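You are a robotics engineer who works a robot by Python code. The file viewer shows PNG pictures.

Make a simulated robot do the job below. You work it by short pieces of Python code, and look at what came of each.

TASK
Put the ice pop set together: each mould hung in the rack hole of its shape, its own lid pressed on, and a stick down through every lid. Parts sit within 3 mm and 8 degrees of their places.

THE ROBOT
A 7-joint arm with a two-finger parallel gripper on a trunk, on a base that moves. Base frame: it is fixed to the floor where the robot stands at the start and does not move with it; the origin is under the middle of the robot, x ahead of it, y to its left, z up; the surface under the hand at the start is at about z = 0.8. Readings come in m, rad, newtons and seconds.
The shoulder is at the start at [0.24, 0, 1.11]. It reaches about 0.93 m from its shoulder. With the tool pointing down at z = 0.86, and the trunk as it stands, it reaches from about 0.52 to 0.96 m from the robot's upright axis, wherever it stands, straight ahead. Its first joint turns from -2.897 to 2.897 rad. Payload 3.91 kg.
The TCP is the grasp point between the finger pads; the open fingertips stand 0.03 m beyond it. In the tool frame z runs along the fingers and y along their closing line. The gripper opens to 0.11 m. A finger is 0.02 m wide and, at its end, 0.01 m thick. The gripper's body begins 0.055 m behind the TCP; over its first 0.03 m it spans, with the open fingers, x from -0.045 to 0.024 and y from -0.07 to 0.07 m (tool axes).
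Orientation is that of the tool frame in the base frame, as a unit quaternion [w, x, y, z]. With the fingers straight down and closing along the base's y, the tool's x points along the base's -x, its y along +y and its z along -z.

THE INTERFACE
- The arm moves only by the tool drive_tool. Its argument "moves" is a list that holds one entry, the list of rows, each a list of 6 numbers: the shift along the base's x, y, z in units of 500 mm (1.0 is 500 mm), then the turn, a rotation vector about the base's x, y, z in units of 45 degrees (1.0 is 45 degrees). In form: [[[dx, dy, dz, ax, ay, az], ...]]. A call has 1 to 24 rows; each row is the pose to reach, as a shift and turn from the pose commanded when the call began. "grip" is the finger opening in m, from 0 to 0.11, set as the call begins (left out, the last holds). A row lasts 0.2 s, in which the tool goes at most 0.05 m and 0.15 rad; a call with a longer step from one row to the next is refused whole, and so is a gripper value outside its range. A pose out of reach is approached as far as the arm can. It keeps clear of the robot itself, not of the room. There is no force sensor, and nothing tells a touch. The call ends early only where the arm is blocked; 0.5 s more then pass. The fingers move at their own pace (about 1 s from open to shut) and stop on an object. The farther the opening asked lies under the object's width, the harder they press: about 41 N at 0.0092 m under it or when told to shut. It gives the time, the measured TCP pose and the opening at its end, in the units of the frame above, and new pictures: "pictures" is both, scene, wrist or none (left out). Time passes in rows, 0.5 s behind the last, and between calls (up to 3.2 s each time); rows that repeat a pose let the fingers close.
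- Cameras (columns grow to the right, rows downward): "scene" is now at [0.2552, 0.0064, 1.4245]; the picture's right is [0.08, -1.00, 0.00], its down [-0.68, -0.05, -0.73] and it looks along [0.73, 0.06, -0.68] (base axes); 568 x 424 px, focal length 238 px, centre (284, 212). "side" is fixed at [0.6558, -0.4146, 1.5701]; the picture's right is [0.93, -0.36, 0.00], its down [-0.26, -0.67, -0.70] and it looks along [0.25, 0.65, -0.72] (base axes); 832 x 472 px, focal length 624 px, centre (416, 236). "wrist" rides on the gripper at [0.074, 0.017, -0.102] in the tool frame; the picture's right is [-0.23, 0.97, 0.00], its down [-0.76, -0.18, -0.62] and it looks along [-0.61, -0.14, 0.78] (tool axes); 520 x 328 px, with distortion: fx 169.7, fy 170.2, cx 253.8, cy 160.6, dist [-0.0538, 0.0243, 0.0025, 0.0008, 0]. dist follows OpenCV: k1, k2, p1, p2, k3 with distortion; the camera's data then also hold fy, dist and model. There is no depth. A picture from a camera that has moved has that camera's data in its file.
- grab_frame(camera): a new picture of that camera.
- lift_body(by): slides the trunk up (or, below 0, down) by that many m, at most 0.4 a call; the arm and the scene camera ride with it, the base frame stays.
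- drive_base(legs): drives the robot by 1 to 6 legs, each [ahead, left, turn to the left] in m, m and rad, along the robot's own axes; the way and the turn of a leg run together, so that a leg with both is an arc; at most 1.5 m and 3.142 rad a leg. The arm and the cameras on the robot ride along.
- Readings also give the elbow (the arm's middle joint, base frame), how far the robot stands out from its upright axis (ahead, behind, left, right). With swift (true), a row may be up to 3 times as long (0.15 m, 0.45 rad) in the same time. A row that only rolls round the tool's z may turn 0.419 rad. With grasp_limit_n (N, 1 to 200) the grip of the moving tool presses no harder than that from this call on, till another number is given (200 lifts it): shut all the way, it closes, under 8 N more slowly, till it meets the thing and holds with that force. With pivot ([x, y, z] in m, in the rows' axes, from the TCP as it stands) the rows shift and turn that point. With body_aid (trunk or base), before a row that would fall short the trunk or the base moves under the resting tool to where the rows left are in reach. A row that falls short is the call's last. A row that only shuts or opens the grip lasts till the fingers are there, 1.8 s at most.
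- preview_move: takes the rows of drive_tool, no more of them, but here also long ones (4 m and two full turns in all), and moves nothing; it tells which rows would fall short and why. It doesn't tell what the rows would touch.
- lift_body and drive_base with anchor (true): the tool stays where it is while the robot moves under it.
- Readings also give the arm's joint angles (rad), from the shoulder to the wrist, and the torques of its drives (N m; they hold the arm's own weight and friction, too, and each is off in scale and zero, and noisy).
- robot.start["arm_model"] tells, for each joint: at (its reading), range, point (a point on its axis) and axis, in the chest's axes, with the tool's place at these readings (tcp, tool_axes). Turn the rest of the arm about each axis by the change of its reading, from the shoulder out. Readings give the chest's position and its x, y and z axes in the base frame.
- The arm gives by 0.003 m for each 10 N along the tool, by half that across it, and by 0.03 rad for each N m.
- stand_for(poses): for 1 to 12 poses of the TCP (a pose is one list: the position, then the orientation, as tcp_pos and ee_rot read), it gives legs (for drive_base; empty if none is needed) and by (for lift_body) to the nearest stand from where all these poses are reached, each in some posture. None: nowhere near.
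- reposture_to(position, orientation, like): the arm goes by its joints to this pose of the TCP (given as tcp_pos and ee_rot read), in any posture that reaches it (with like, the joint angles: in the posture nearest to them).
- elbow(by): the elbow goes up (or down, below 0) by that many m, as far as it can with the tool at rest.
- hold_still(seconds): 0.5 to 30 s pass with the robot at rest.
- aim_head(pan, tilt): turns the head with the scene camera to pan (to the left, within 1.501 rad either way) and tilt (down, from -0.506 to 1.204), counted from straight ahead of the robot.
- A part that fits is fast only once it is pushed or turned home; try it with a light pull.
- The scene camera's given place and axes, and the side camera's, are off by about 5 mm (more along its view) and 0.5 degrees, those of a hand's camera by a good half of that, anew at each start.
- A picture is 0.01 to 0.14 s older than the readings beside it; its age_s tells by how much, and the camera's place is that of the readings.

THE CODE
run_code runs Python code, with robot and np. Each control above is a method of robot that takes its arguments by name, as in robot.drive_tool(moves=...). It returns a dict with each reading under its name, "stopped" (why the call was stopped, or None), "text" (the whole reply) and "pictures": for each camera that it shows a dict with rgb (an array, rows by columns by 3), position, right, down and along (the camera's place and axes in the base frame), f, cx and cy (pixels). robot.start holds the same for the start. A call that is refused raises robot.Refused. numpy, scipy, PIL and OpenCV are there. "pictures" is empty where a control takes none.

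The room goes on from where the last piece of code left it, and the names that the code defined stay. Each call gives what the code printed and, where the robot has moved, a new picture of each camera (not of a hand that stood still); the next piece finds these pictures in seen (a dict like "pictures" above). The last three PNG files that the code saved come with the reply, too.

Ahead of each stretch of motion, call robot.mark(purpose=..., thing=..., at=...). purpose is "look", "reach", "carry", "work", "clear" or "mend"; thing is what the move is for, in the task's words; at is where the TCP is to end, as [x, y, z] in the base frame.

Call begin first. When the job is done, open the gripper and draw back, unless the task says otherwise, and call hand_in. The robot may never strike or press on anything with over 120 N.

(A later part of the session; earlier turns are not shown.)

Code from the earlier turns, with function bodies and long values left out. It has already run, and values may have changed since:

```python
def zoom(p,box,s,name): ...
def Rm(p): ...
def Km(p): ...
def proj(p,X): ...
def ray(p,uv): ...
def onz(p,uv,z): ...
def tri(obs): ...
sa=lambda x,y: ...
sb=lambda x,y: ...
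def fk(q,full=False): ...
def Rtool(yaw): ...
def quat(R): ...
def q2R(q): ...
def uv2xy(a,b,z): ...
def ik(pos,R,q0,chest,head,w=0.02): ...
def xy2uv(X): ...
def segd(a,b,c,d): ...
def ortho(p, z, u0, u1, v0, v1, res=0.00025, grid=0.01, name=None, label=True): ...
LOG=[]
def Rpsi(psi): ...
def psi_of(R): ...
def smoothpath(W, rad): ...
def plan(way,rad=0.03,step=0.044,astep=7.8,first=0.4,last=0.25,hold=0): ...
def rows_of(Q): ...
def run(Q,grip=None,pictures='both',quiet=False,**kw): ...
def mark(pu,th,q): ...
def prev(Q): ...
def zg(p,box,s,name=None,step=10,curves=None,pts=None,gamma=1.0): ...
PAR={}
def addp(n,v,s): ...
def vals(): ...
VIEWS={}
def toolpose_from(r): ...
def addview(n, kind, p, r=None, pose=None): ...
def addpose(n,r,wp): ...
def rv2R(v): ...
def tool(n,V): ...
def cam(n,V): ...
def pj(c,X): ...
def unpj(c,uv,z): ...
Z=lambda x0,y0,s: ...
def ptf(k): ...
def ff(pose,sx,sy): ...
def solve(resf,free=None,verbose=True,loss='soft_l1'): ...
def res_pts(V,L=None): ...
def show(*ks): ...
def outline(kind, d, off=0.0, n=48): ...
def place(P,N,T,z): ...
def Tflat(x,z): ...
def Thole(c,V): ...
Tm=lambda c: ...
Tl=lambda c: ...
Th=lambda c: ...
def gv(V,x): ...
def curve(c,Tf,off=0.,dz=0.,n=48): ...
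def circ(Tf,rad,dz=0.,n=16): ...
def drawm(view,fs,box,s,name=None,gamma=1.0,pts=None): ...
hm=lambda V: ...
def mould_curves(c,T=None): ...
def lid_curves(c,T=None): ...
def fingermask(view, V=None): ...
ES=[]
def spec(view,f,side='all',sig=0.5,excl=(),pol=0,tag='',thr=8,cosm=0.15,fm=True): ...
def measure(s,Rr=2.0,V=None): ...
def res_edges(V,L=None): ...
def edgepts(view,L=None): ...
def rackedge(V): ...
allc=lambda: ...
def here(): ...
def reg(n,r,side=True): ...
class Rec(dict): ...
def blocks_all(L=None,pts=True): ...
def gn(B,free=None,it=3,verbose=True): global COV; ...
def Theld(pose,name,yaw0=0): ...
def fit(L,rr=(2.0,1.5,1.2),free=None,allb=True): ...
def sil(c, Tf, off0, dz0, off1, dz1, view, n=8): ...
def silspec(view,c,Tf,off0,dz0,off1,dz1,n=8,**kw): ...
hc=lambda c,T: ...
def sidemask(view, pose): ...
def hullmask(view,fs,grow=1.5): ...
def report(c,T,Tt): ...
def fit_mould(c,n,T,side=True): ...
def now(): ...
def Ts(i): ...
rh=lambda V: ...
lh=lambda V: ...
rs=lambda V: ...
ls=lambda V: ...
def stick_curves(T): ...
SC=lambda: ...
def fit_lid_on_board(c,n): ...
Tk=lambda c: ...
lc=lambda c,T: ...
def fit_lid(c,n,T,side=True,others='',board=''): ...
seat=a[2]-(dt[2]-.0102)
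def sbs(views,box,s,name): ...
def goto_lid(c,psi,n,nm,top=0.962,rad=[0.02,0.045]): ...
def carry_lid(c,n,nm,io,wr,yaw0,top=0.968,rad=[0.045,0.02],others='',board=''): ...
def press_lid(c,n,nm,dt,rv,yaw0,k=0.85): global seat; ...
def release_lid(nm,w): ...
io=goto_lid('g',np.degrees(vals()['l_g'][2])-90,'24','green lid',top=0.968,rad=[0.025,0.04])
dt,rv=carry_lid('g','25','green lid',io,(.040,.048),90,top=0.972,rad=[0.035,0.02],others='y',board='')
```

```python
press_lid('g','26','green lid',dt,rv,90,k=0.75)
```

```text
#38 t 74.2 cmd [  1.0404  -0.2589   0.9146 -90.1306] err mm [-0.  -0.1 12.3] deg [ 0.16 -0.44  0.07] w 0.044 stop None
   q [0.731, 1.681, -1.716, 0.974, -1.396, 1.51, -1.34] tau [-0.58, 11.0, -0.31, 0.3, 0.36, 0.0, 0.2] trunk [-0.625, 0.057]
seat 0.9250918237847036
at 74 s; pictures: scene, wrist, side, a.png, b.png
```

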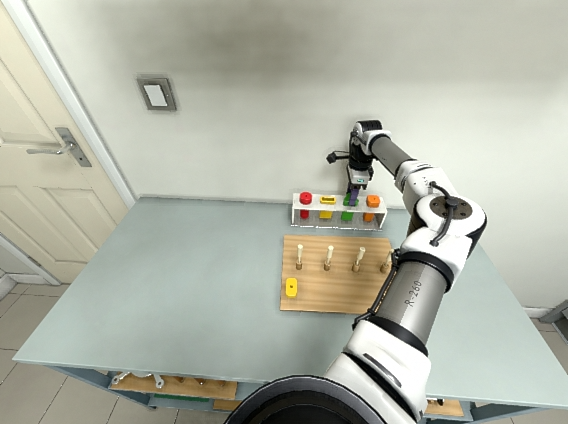

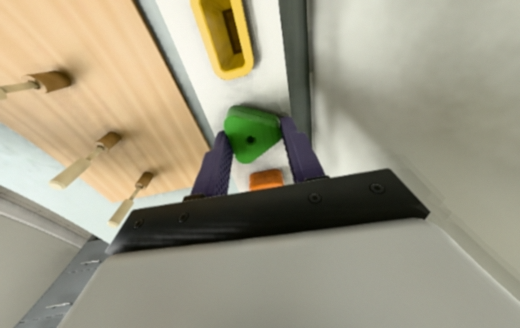

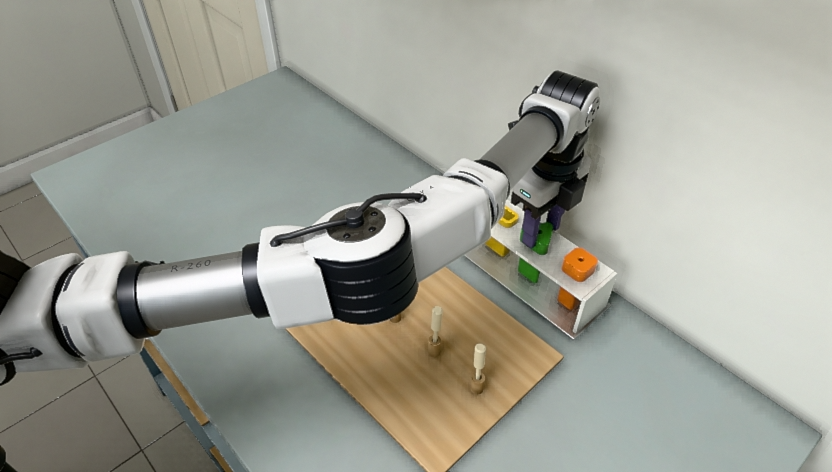

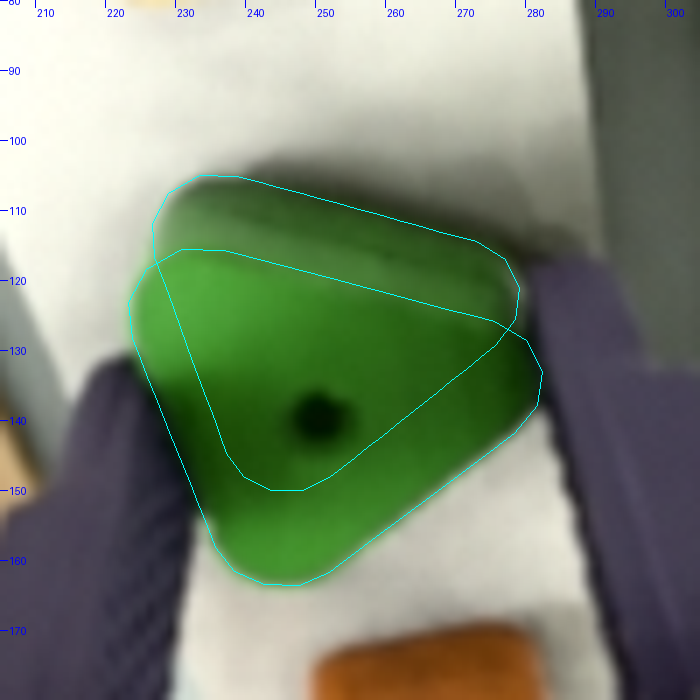

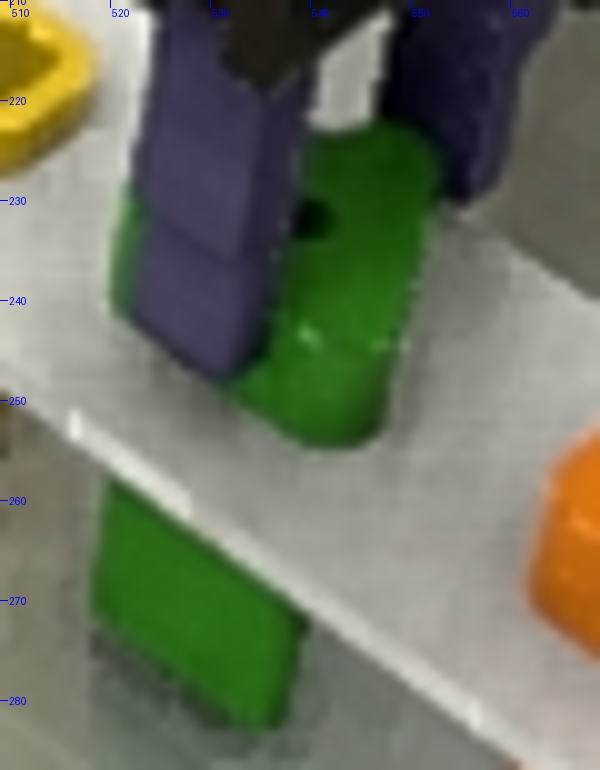

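```python
release_lid('green lid',0.056)
io=goto_lid('y',np.degrees(vals()['l_y'][2]),'27','yellow lid',top=0.968,rad=[0.025,0.04])
```

```text
#39 t 74.8 cmd [  1.0404  -0.2589   0.9241 -90.1306] err mm [ 0.3 -0.   2.8] deg [ 0.19 -0.28  0.07] w 0.044 stop None
#40 t 75.7 cmd [  1.0404  -0.2589   0.9241 -90.1306] err mm [0.7 1.6 0.6] deg [ 0.16 -0.44  0.07] w 0.0557 stop None
#41 t 79.6 cmd [ 0.7435 -0.0765  0.845   1.4033] err mm [ 0.5 -0.3  0. ] deg [ 0.02  0.11 -0.14] w 0.0557 stop None
   q [1.082, 1.635, -1.784, 2.304, -1.663, 1.37, -1.939] tau [0.12, 15.05, 4.65, 1.2, 0.25, -0.06, 0.24] trunk [-0.625, 0.057]
cost 1015 n 4452
cost 1014 n 4452
cost 1014 n 4452
l_y [743.4 -76.1  23.4] +- [0.3 0.3 7.8]
zl [823.7] +- [0.4]
hl [10.3] +- [0.3]
p_27 [-0.2  0.  -0.3  0.   0.4  0. ] +- [0.4 0.3 0.4 2.  2.  2. ]
in tool [0.0003 0.0007 0.021 ] yaw 1.3418779606807425
at 80 s; pictures: scene, wrist, side, a.png
```

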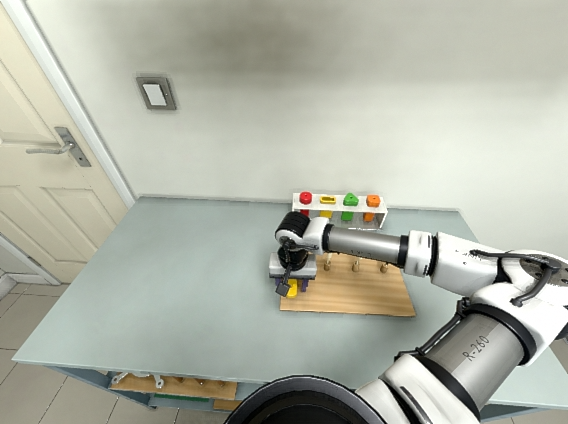

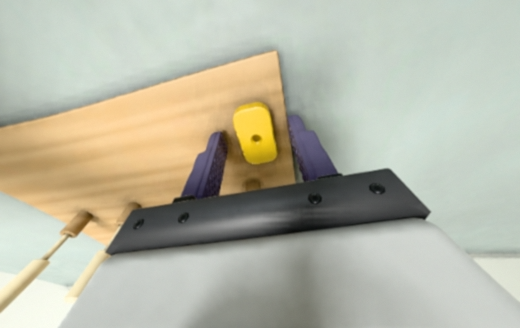

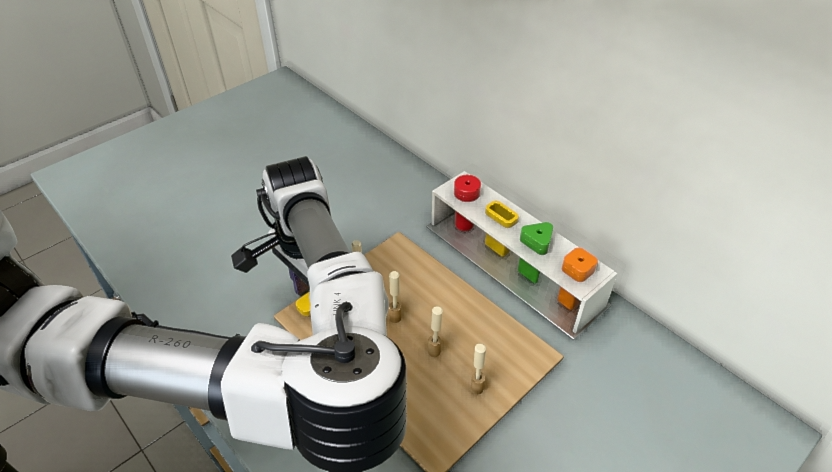

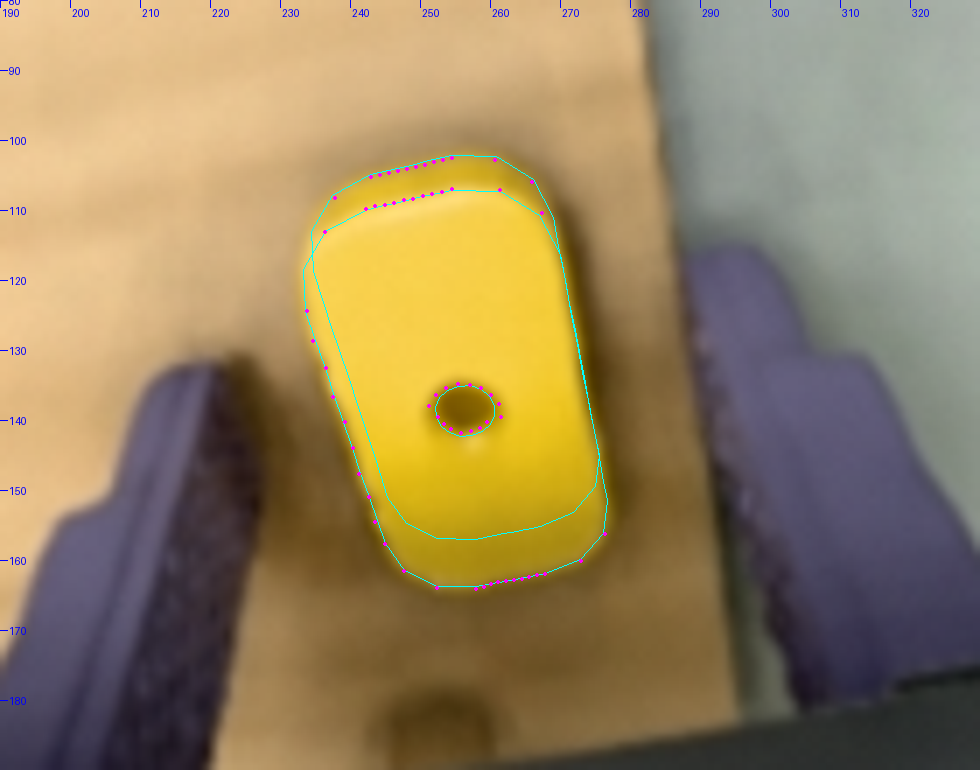

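```python
dt,rv=carry_lid('y','28','yellow lid',io,(.025,.032),180,top=0.974,rad=[0.03,0.02],others='',board='')
```

```text
#42 t 80.6 cmd [ 0.7435 -0.0765  0.845   1.4033] err mm [ 0.4 -0.4  0.3] deg [ 0.02  0.11 -0.14] w 0.0277 stop None
   q [1.082, 1.635, -1.784, 2.304, -1.663, 1.37, -1.939] tau [-0.2, 14.58, 4.35, 1.0, 0.23, -0.07, 0.22] trunk [-0.625, 0.057]
#43 t 84.6 cmd [  1.0371  -0.1855   0.9405 -90.    ] err mm [-0.1  0.9  1. ] deg [-0.09 -0.06  0.1 ] w 0.0277 stop None
   q [0.675, 1.738, -1.721, 1.084, -1.356, 1.52, -1.182] tau [0.2, 25.19, 4.58, -0.9, 0.19, -0.09, 0.24] trunk [-0.625, 0.057]
cost 1032 n 4561
cost 1030 n 4569
cost 1030 n 4569
lid top - rim [ 0.88 -0.83 25.55] rot [-0.04 -0.   -0.27] tcp true-cmd [0.45 0.47 0.6 ]
hL_y [-0.1  0.1 21.2 -1.6  2.6  7.9] +- [ 0.3  0.3  0.4  7.8  6.9 13. ]
p_28 [ 0.5 -0.4 -0.4 -0.3 -0.5 -0.2] +- [0.2 0.3 0.4 1.9 2.  1.8]
k_y [1036.7 -184.4 1570.7] +- [0.2 0.3 5.5]
at 85 s; pictures: scene, wrist, side, a.png, b.png
```

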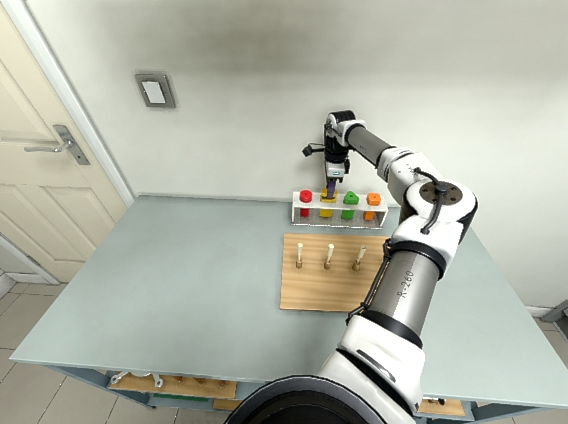

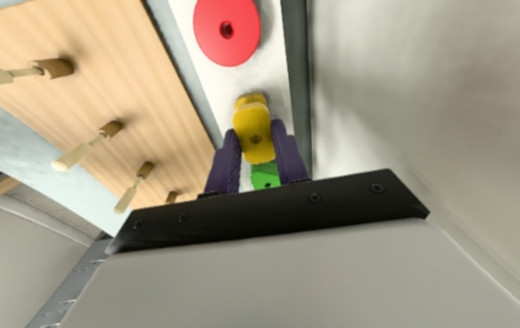

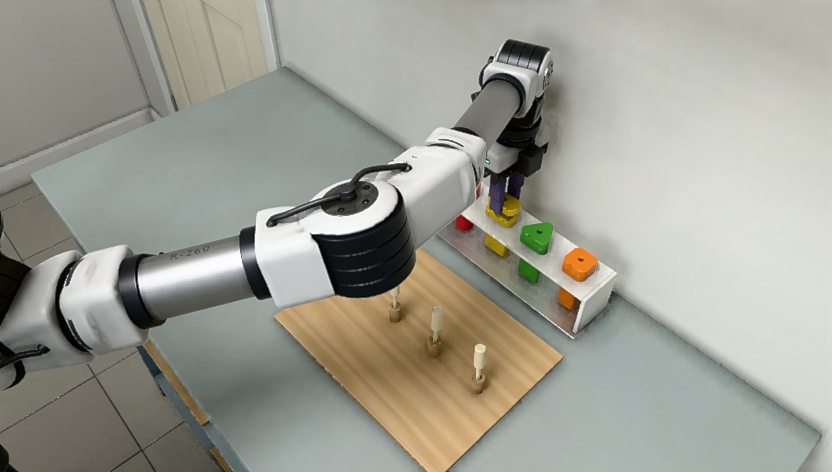

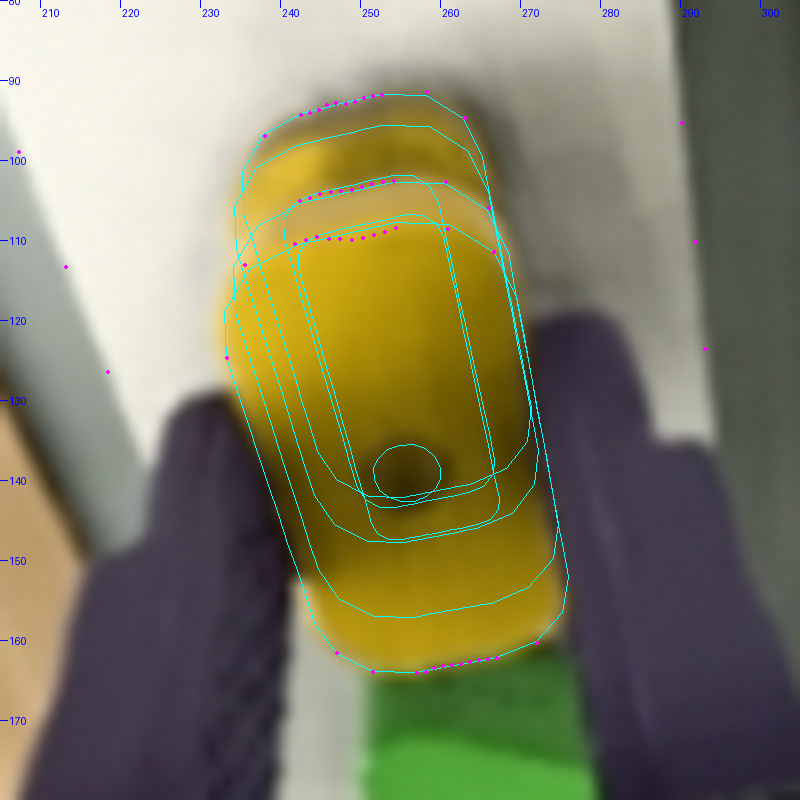

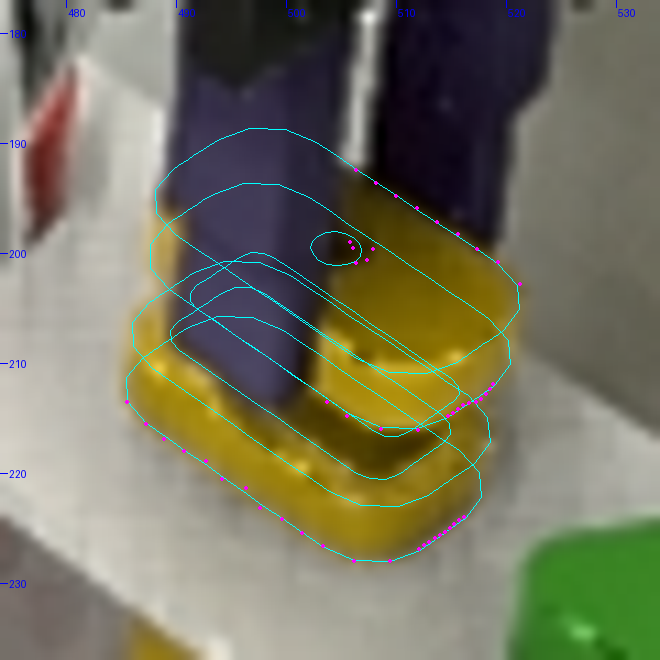

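```python
for i in (0,20,38,41,42,43): 
    q=LOG[i]['r']; print(i,q['robot x, y, heading'],q['chest position'],q['head pan, tilt'],q['chest axes'][0], q['pictures']['scene']['age_s'] if 'scene' in q['pictures'] else '')
press_lid('y','29','yellow lid',dt,rv,180,k=0.8)
```

```text
0 [0.1747, -0.0322, 0.366] [0.3075, 0.0171, 1.1097] [0.075, 0.75] [0.9335, 0.3587, 0.0] 0.043
20 [0.1768, -0.0326, 0.367] [0.3076, 0.0157, 1.1094] [0.075, 0.75] [0.9335, 0.3587, 0.0] 
38 [0.1768, -0.0326, 0.367] [0.3055, 0.0165, 1.1096] [0.075, 0.75] [0.9335, 0.3587, 0.0019] 0.042
41 [0.1768, -0.0326, 0.367] [0.3065, 0.0171, 1.1085] [0.075, 0.75] [0.9335, 0.3587, 0.0] 0.024
42 [0.1768, -0.0326, 0.367] [0.3065, 0.0171, 1.1085] [0.075, 0.75] [0.9335, 0.3587, 0.0] 
43 [0.1768, -0.0326, 0.367] [0.3067, 0.0147, 1.1028] [0.075, 0.75] [0.9335, 0.3587, 0.0] 0.038
#44 t 86.5 cmd [  1.0364  -0.1848   0.9146 -89.8093] err mm [-0.5  0.8 11.5] deg [ 0.1  -0.35 -0.1 ] w 0.0277 stop None
   q [0.679, 1.716, -1.73, 1.094, -1.368, 1.494, -1.176] tau [-1.79, 10.65, -0.45, 0.46, 0.28, -0.07, 0.15] trunk [-0.617, 0.065]
seat 0.9251469755672551
at 87 s; pictures: scene, wrist, side, a.png, b.png
```

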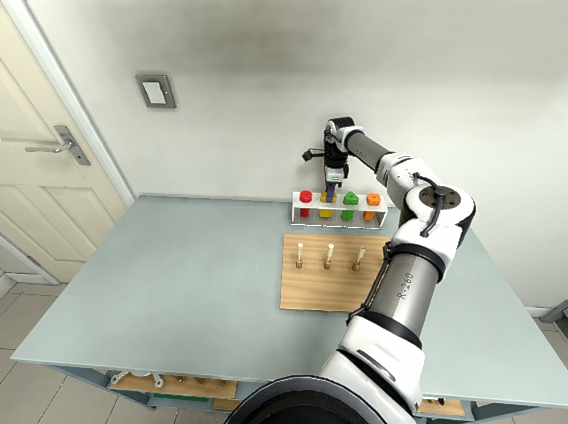

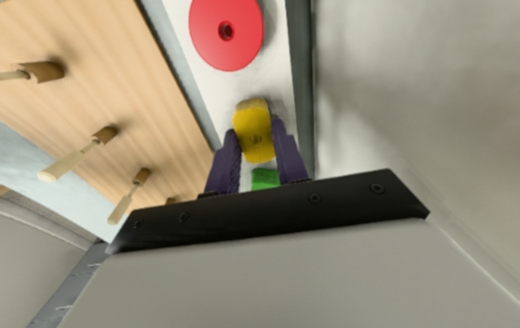

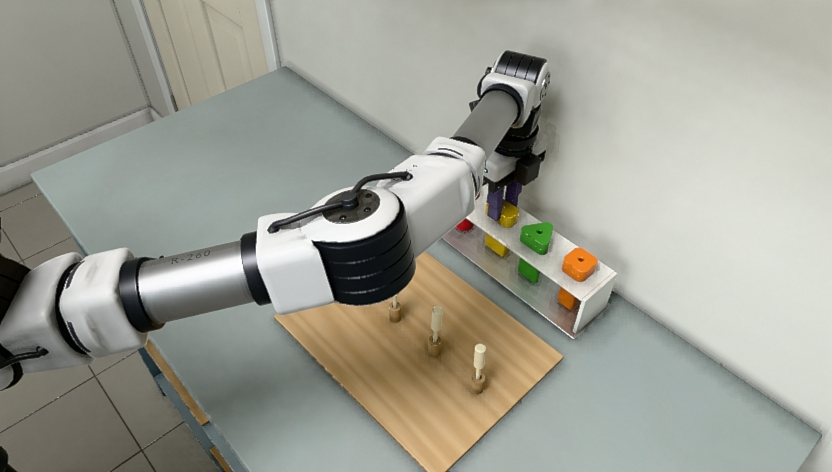

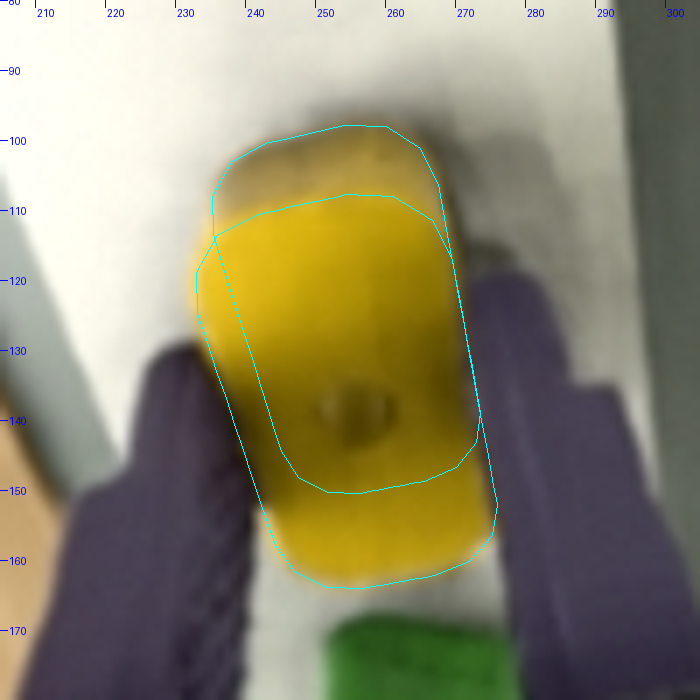

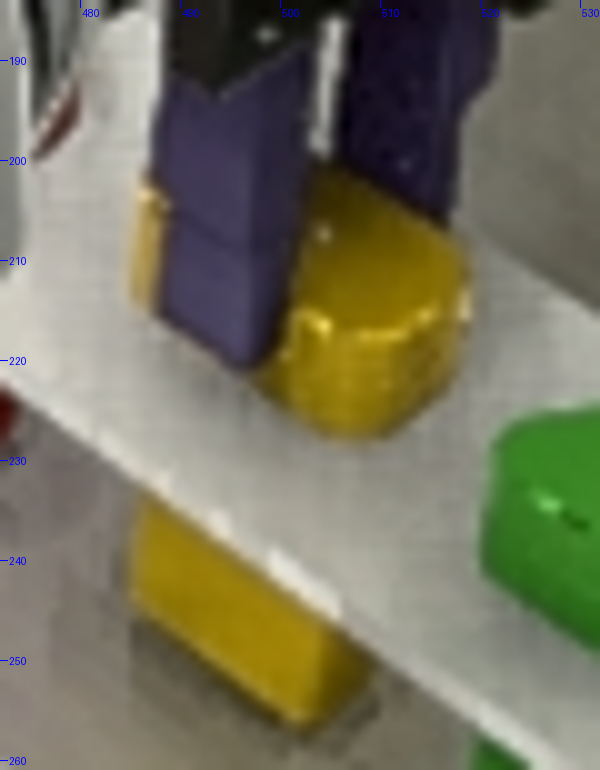

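```python
PAR['sk'][0][1]=.0375
addp('zh',.8355,.005)
lsv=lambda V:V['zs'][0]-V['zh'][0]-.002
n0=len(ES)
SV={'S0':[1,2,3,4],'S27':[2,3,4],'W2':[1,2],'W3':[1],'W7':[2,3],'W10':[3,4],'W13':[3,4],'W24':[2],'W21':[1],'W16':[3],'W18':[1,2],'W17':[1,2],'W12':[2,3],'W26':[3,4],'W29':[2,3],'W15':[4],'W23':[4]}
def stick_specs(vw,T,top=True,ex=(),shaft_to=lsv):
    if top: spec(vw,circ(T,rh,0,24),'far',sig=.6,excl=ex)
    silspec(vw,'',T,rh,0.002,rh,lambda V:lh(V)-.002,n=8,sig=.6,excl=ex,thr=5)
    hmk=hullmask(vw,[circ(T,rh,0,24),circ(T,rh,lh,24)],2)
    silspec(vw,'',T,rs,lh,rs,shaft_to,n=8,sig=.6,excl=[hmk,*ex],thr=5)
    spec(vw,circ(T,rh,lh,24),'near',sig=.8,thr=6,excl=[hullmask(vw,[circ(T,rs,lh,24),circ(T,rs,ls,24)],1.5),*ex])
for vw,ii in SV.items():
    for i in ii: stick_specs(vw,Ts(i))
# poses of views not fitted so far
for vw in ['W18','W26','W29','W23']: spec(vw,rackedge,'all',pol=-1,excl=[(220,90,292,200)],sig=.6)
fit(ES[n0:],rr=(2.5,2,1.5,1.2)); show('sk','zs','s1','s2','s3','s4','wrist','side')
drawm('S0',SC(),(340,230,500,400),7,'a.png',pts=edgepts('S0',ES[n0:]))
drawm('W24',SC(),(310,40,520,170),6,'b.png',pts=edgepts('W24',ES[n0:]))
drawm('W18',SC(),(10,100,180,240),7,'c.png',pts=edgepts('W18',ES[n0:]))
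```

```text
cost 1836 n 5721
cost 1789 n 5766
cost 1517 n 5709
cost 1408 n 5690
sk [  6.7  38.4   2.9 100. ] +- [ 0.   0.2  0.  10. ]
zs [905.] +- [0.4]
s1 [819.  -94.2  -9.3  22.8] +- [0.3 0.3 2.9 7.1]
s2 [ 821.4 -177.   -10.3   25.8] +- [0.2 0.3 2.2 3.3]
s3 [ 823.2 -262.5   15.1   18. ] +- [0.2 0.2 2.3 4.1]
s4 [ 822.3 -341.8  -15.1  -18.3] +- [0.3 0.3 3.4 3.7]
wrist [-1.8 -1.   2.   7.  -0.7 -6.4] +- [0.2 0.3 0.4 0.9 0.8 0.9]
side [-1.   3.1  3.6 -4.2  1.3 -1.6] +- [1.1 1.  2.4 1.1 1.1 0.7]
at 87 s; pictures: a.png, b.png, c.png
```

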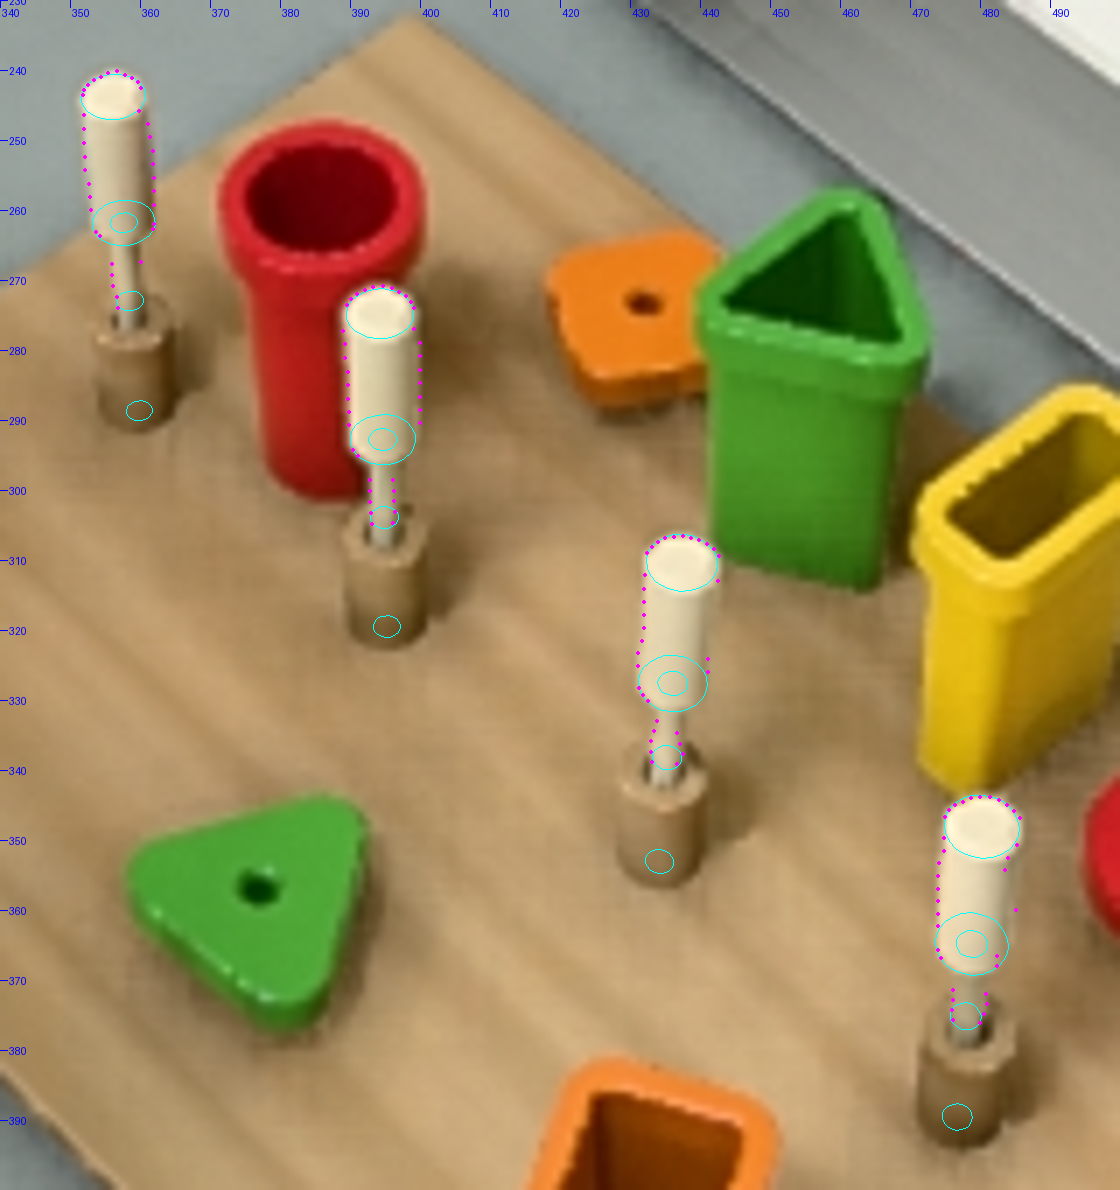

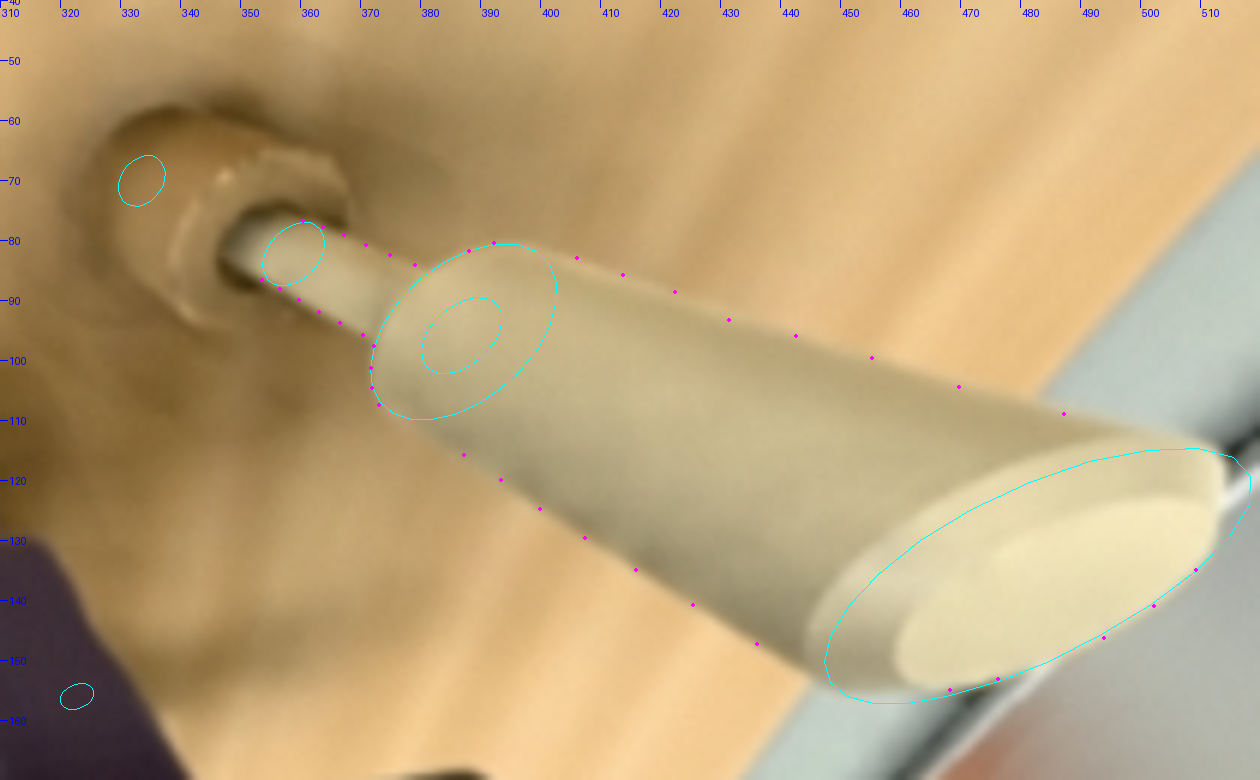

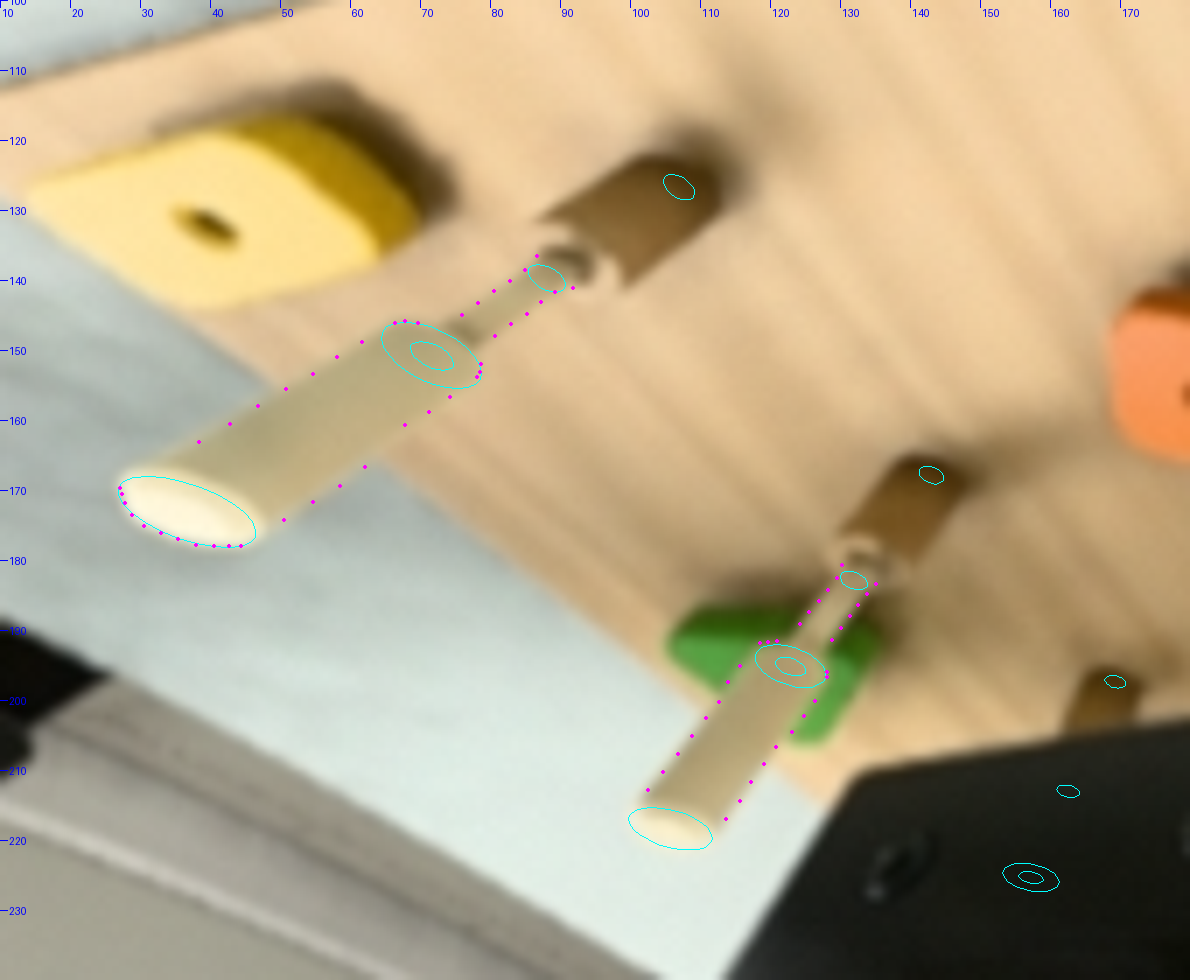

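```python
release_lid('yellow lid',0.042)
def goto_stick(i,n,top=0.965,rad=[0.025,0.03]):
    V=vals(); t,R=Ts(i)(V); b=t-R[:,2]*.085; m=t-R[:,2]*.014
    g=np.r_[b[0]-.0003,m[1]-.0005,0.9075,-90]; a=here()
    mark("reach","stick",g)
    r=run(plan([np.r_[a[:2],top,a[3]],np.r_[g[:2],top,g[3]],g],rad=rad,step=0.044,first=0.3,last=0.2)); reg(n,r)
    n0=len(ES); stick_specs('W'+n,Ts(i)); fit(ES[n0:],rr=(2,1.5)); V=vals(); tt,Rt=tool(n,V); t,R=Ts(i)(V)
    io=Rt.T@(t-tt); ax=Rt.T@(-R[:,2]); print('top in tool',io*1000,'axis',ax,'holder in tool',(io+ax*.085)*1000)
    drawm('W'+n,stick_curves(Ts(i)),(205,70,305,180),7,'a.png',pts=edgepts('W'+n)); return io,ax
io,ax=goto_stick(1,'30')
addp('zK',.9042,.002)
for c in 'rygo': addp('K_'+c,PAR['k_'+c][0],[.002,.002,.05])
TK=lambda c:(lambda V:Tflat(V['K_'+c],V['zK'][0]))
addp('r_ch',.0047,.001)
zg(VIEWS['S30']['p'],(440,160,630,330),7,'b.png')
```

```text
#45 t 87.1 cmd [  1.0364  -0.1848   0.9241 -89.8093] err mm [-0.3  0.8  2. ] deg [ 0.    0.   -0.16] w 0.0277 stop None
#46 t 88.0 cmd [  1.0364  -0.1848   0.9241 -89.8093] err mm [-0.6 -0.7  0.7] deg [ 0.    0.   -0.16] w 0.0427 stop None
#47 t 90.5 cmd [  0.8168  -0.0949   0.9075 -90.    ] err mm [ 0.1 -0.2 -0.1] deg [ 0.06 -0.09  0.03] w 0.0427 stop None
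   q [1.03, 1.826, -1.691, 2.086, -1.407, 1.34, -0.552] tau [-0.63, 15.44, 5.16, -0.81, 0.24, -0.05, 0.23] trunk [-0.617, 0.065]
cost 1412 n 5729
cost 1414 n 5729
top in tool [0.7003 2.8206 2.5497] axis [-0.0123 -0.0265  0.9996] holder in tool [-0.3476  0.5647 87.5133]
at 90 s; pictures: scene, wrist, side, a.png, b.png
```

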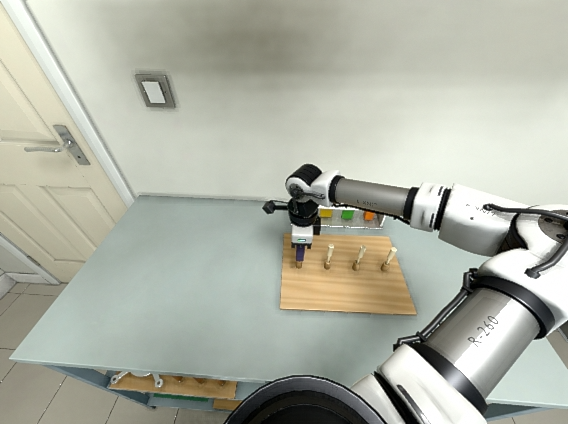

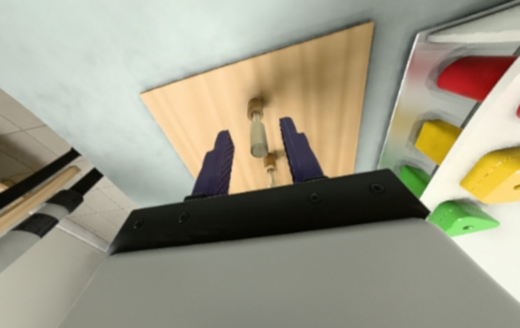

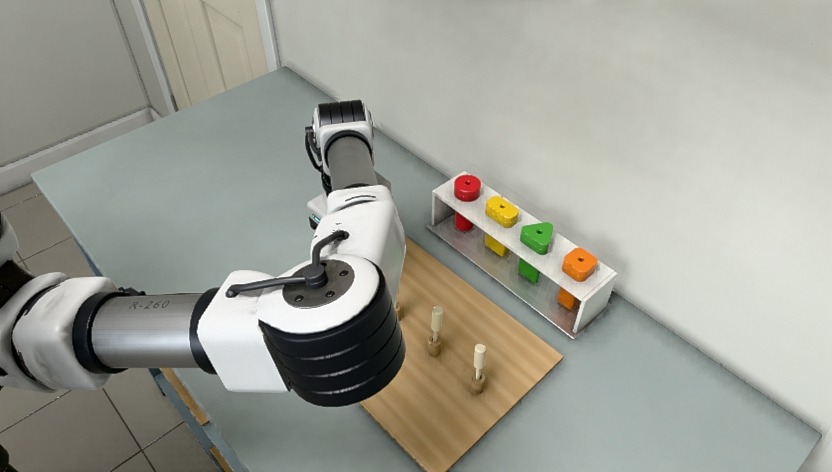

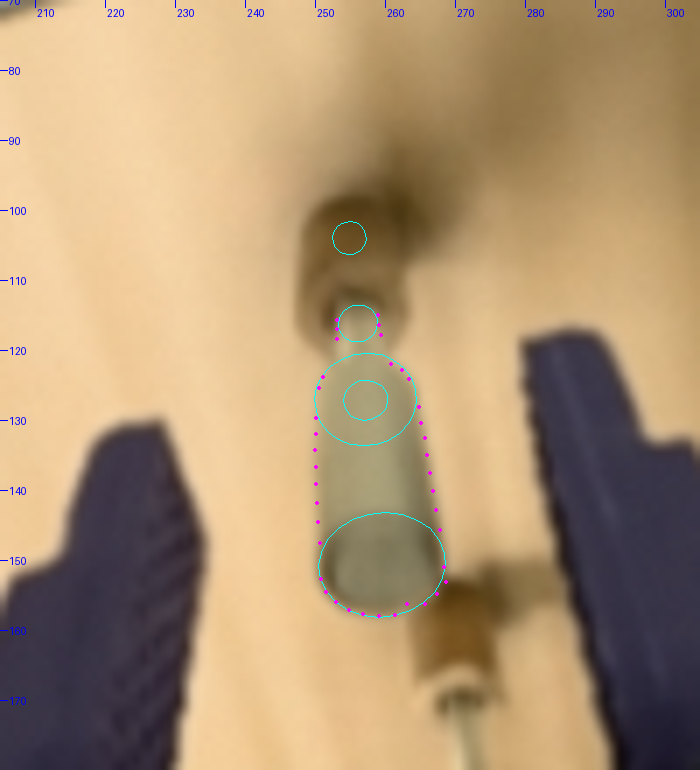

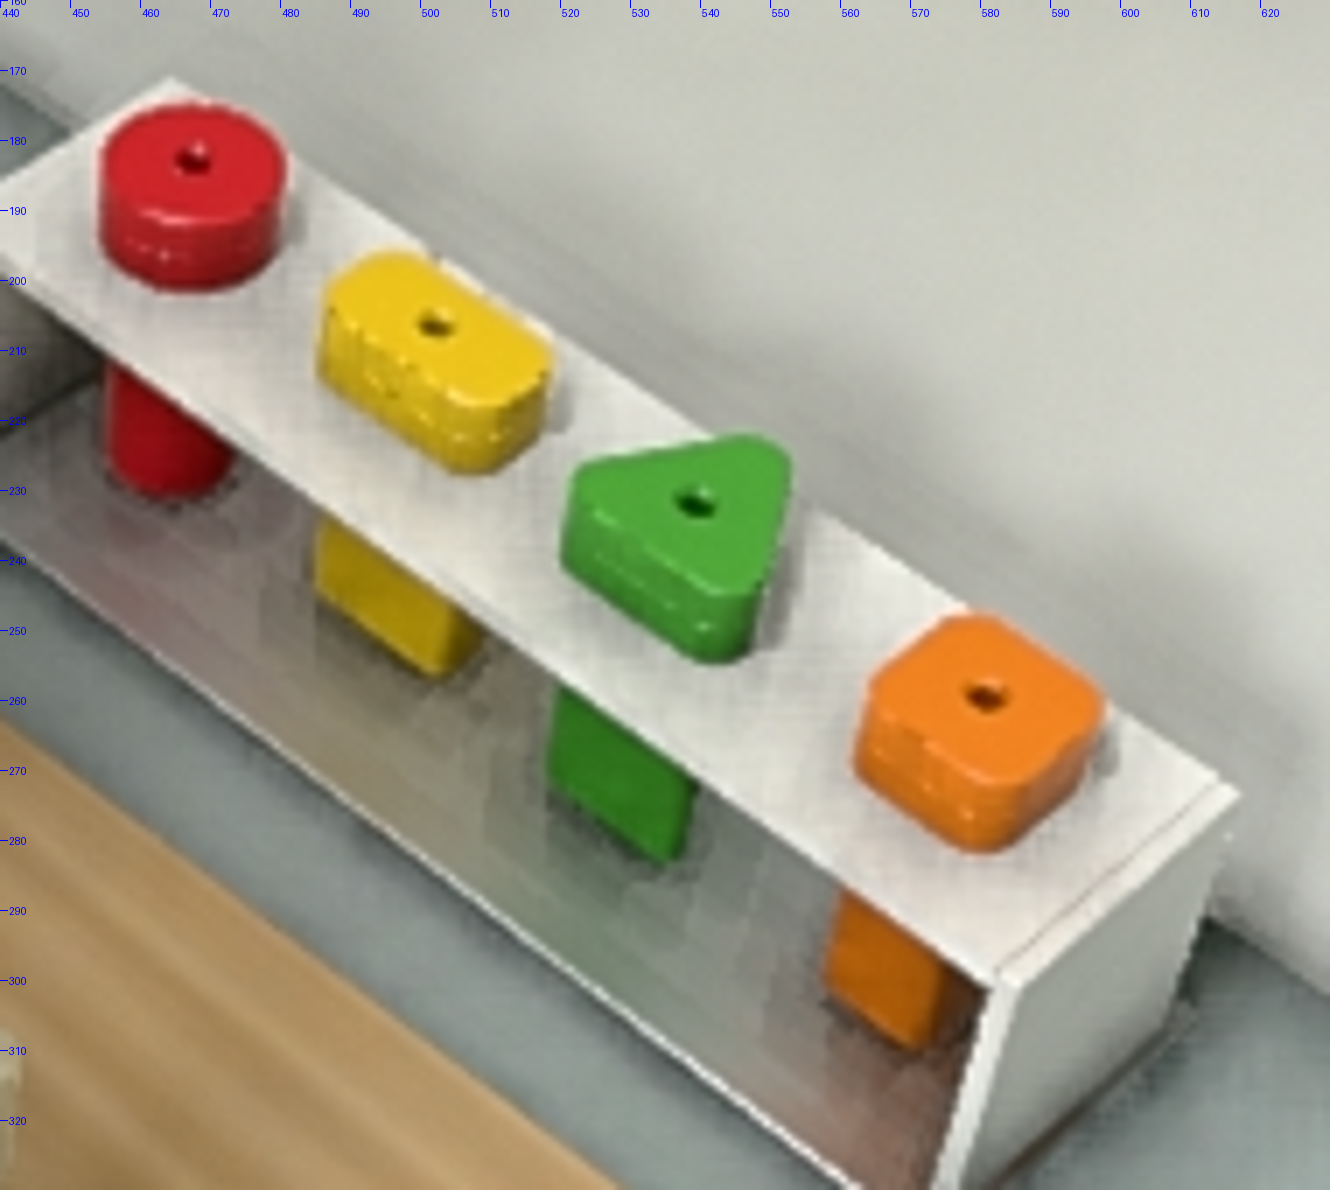

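```python
n0=len(ES)
hst=lambda V:V['zK'][0]-V['zr'][0]
for vw,cs in dict(S30='rygo',S27='rgo',W28='r',W29='r').items():
    for c in cs:
        spec(vw,curve(c,TK(c),'o_lid'),'far')
        if vw[0]=='S': spec(vw,curve(c,TK(c),0,lambda V:hst(V)-.001),'near',cosm=.3,sig=.7)
        else: spec(vw,circ(TK(c),'r_ch'),'all',pol=1)
fit(ES[n0:],rr=(2,1.5)); show('zK','K_r','K_y','K_g','K_o','r_ch')
def carry_stick(i,c,n,io,ax):
    r=run(here(),grip=0.0,pictures='both',grasp_limit_n=25); reg(n+'g',r,False)
    assert 0.010<r['gripper_width']<0.016
    V=vals(); k=V['K_'+c]; tipx=io[0]+ax[0]*.1
    tg=np.r_[k[0]-.0001,k[1]-tipx-.0005,1.0125,-90]
    mark("carry","stick",np.r_[tg[:2],0.946]); a=here()
    r=run(plan([np.r_[a[:2],1.035,a[3]],np.r_[tg[:2],1.035,-90],tg],rad=[0.045,0.02],step=0.04,first=0.25,last=0.2)); reg(n,r)
    addp('hS%d'%i,[io[0],0,io[2],0,ax[0],0],[.001,.0005,.001,.012,.02,1e-4]); return Theld(n,'hS%d'%i)
T31=carry_stick(1,'r','31',io,ax)
sc=lambda c,T:stick_curves(T)+[curve(c,TK(c),'o_lid'),circ(TK(c),'r_ch')]
drawm('W31',sc('r',T31),(225,75,290,165),11,'a.png');drawm('S31',sc('r',T31),(445,120,495,205),11,'b.png');zg(VIEWS['W31']['p'],(225,75,290,165),11,'c.png')
```

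```text
cost 1508 n 6118
cost 1464 n 6113
zK [904.8] +- [0.4]
K_r [1036.  -108.9    2.6] +- [ 0.2  0.3 50. ]
K_y [1036.3 -184.3 1575.1] +- [ 0.3  0.5 20.5]
K_g [1036.  -258.5    9.5] +- [ 0.3  0.4 16.5]
K_o [1037. -334.   -1.] +- [ 0.3  0.3 20.7]
r_ch [4.8] +- [0.1]
#48 t 92.5 cmd [  0.8168  -0.0949   0.9075 -90.    ] err mm [ 0.2 -0.  -0.1] deg [0.   0.   0.03] w 0.0125 stop None
   q [1.03, 1.826, -1.691, 2.086, -1.407, 1.34, -0.552] tau [-0.46, 16.05, 5.01, -0.65, 0.24, -0.03, 0.2] trunk [-0.617, 0.065]
#49 t 95.3 cmd [  1.0359  -0.1089   1.0125 -90.    ] err mm [ 0.2 -0.6  1. ] deg [-0.03 -0.16  0.03] w 0.0125 stop None
   q [0.572, 1.819, -1.641, 1.084, -1.319, 1.623, -1.065] tau [0.33, 23.97, 4.53, -0.63, 0.25, -0.11, 0.23] trunk [-0.617, 0.065]
at 95 s; pictures: scene, wrist, side, a.png, b.png, c.png
```

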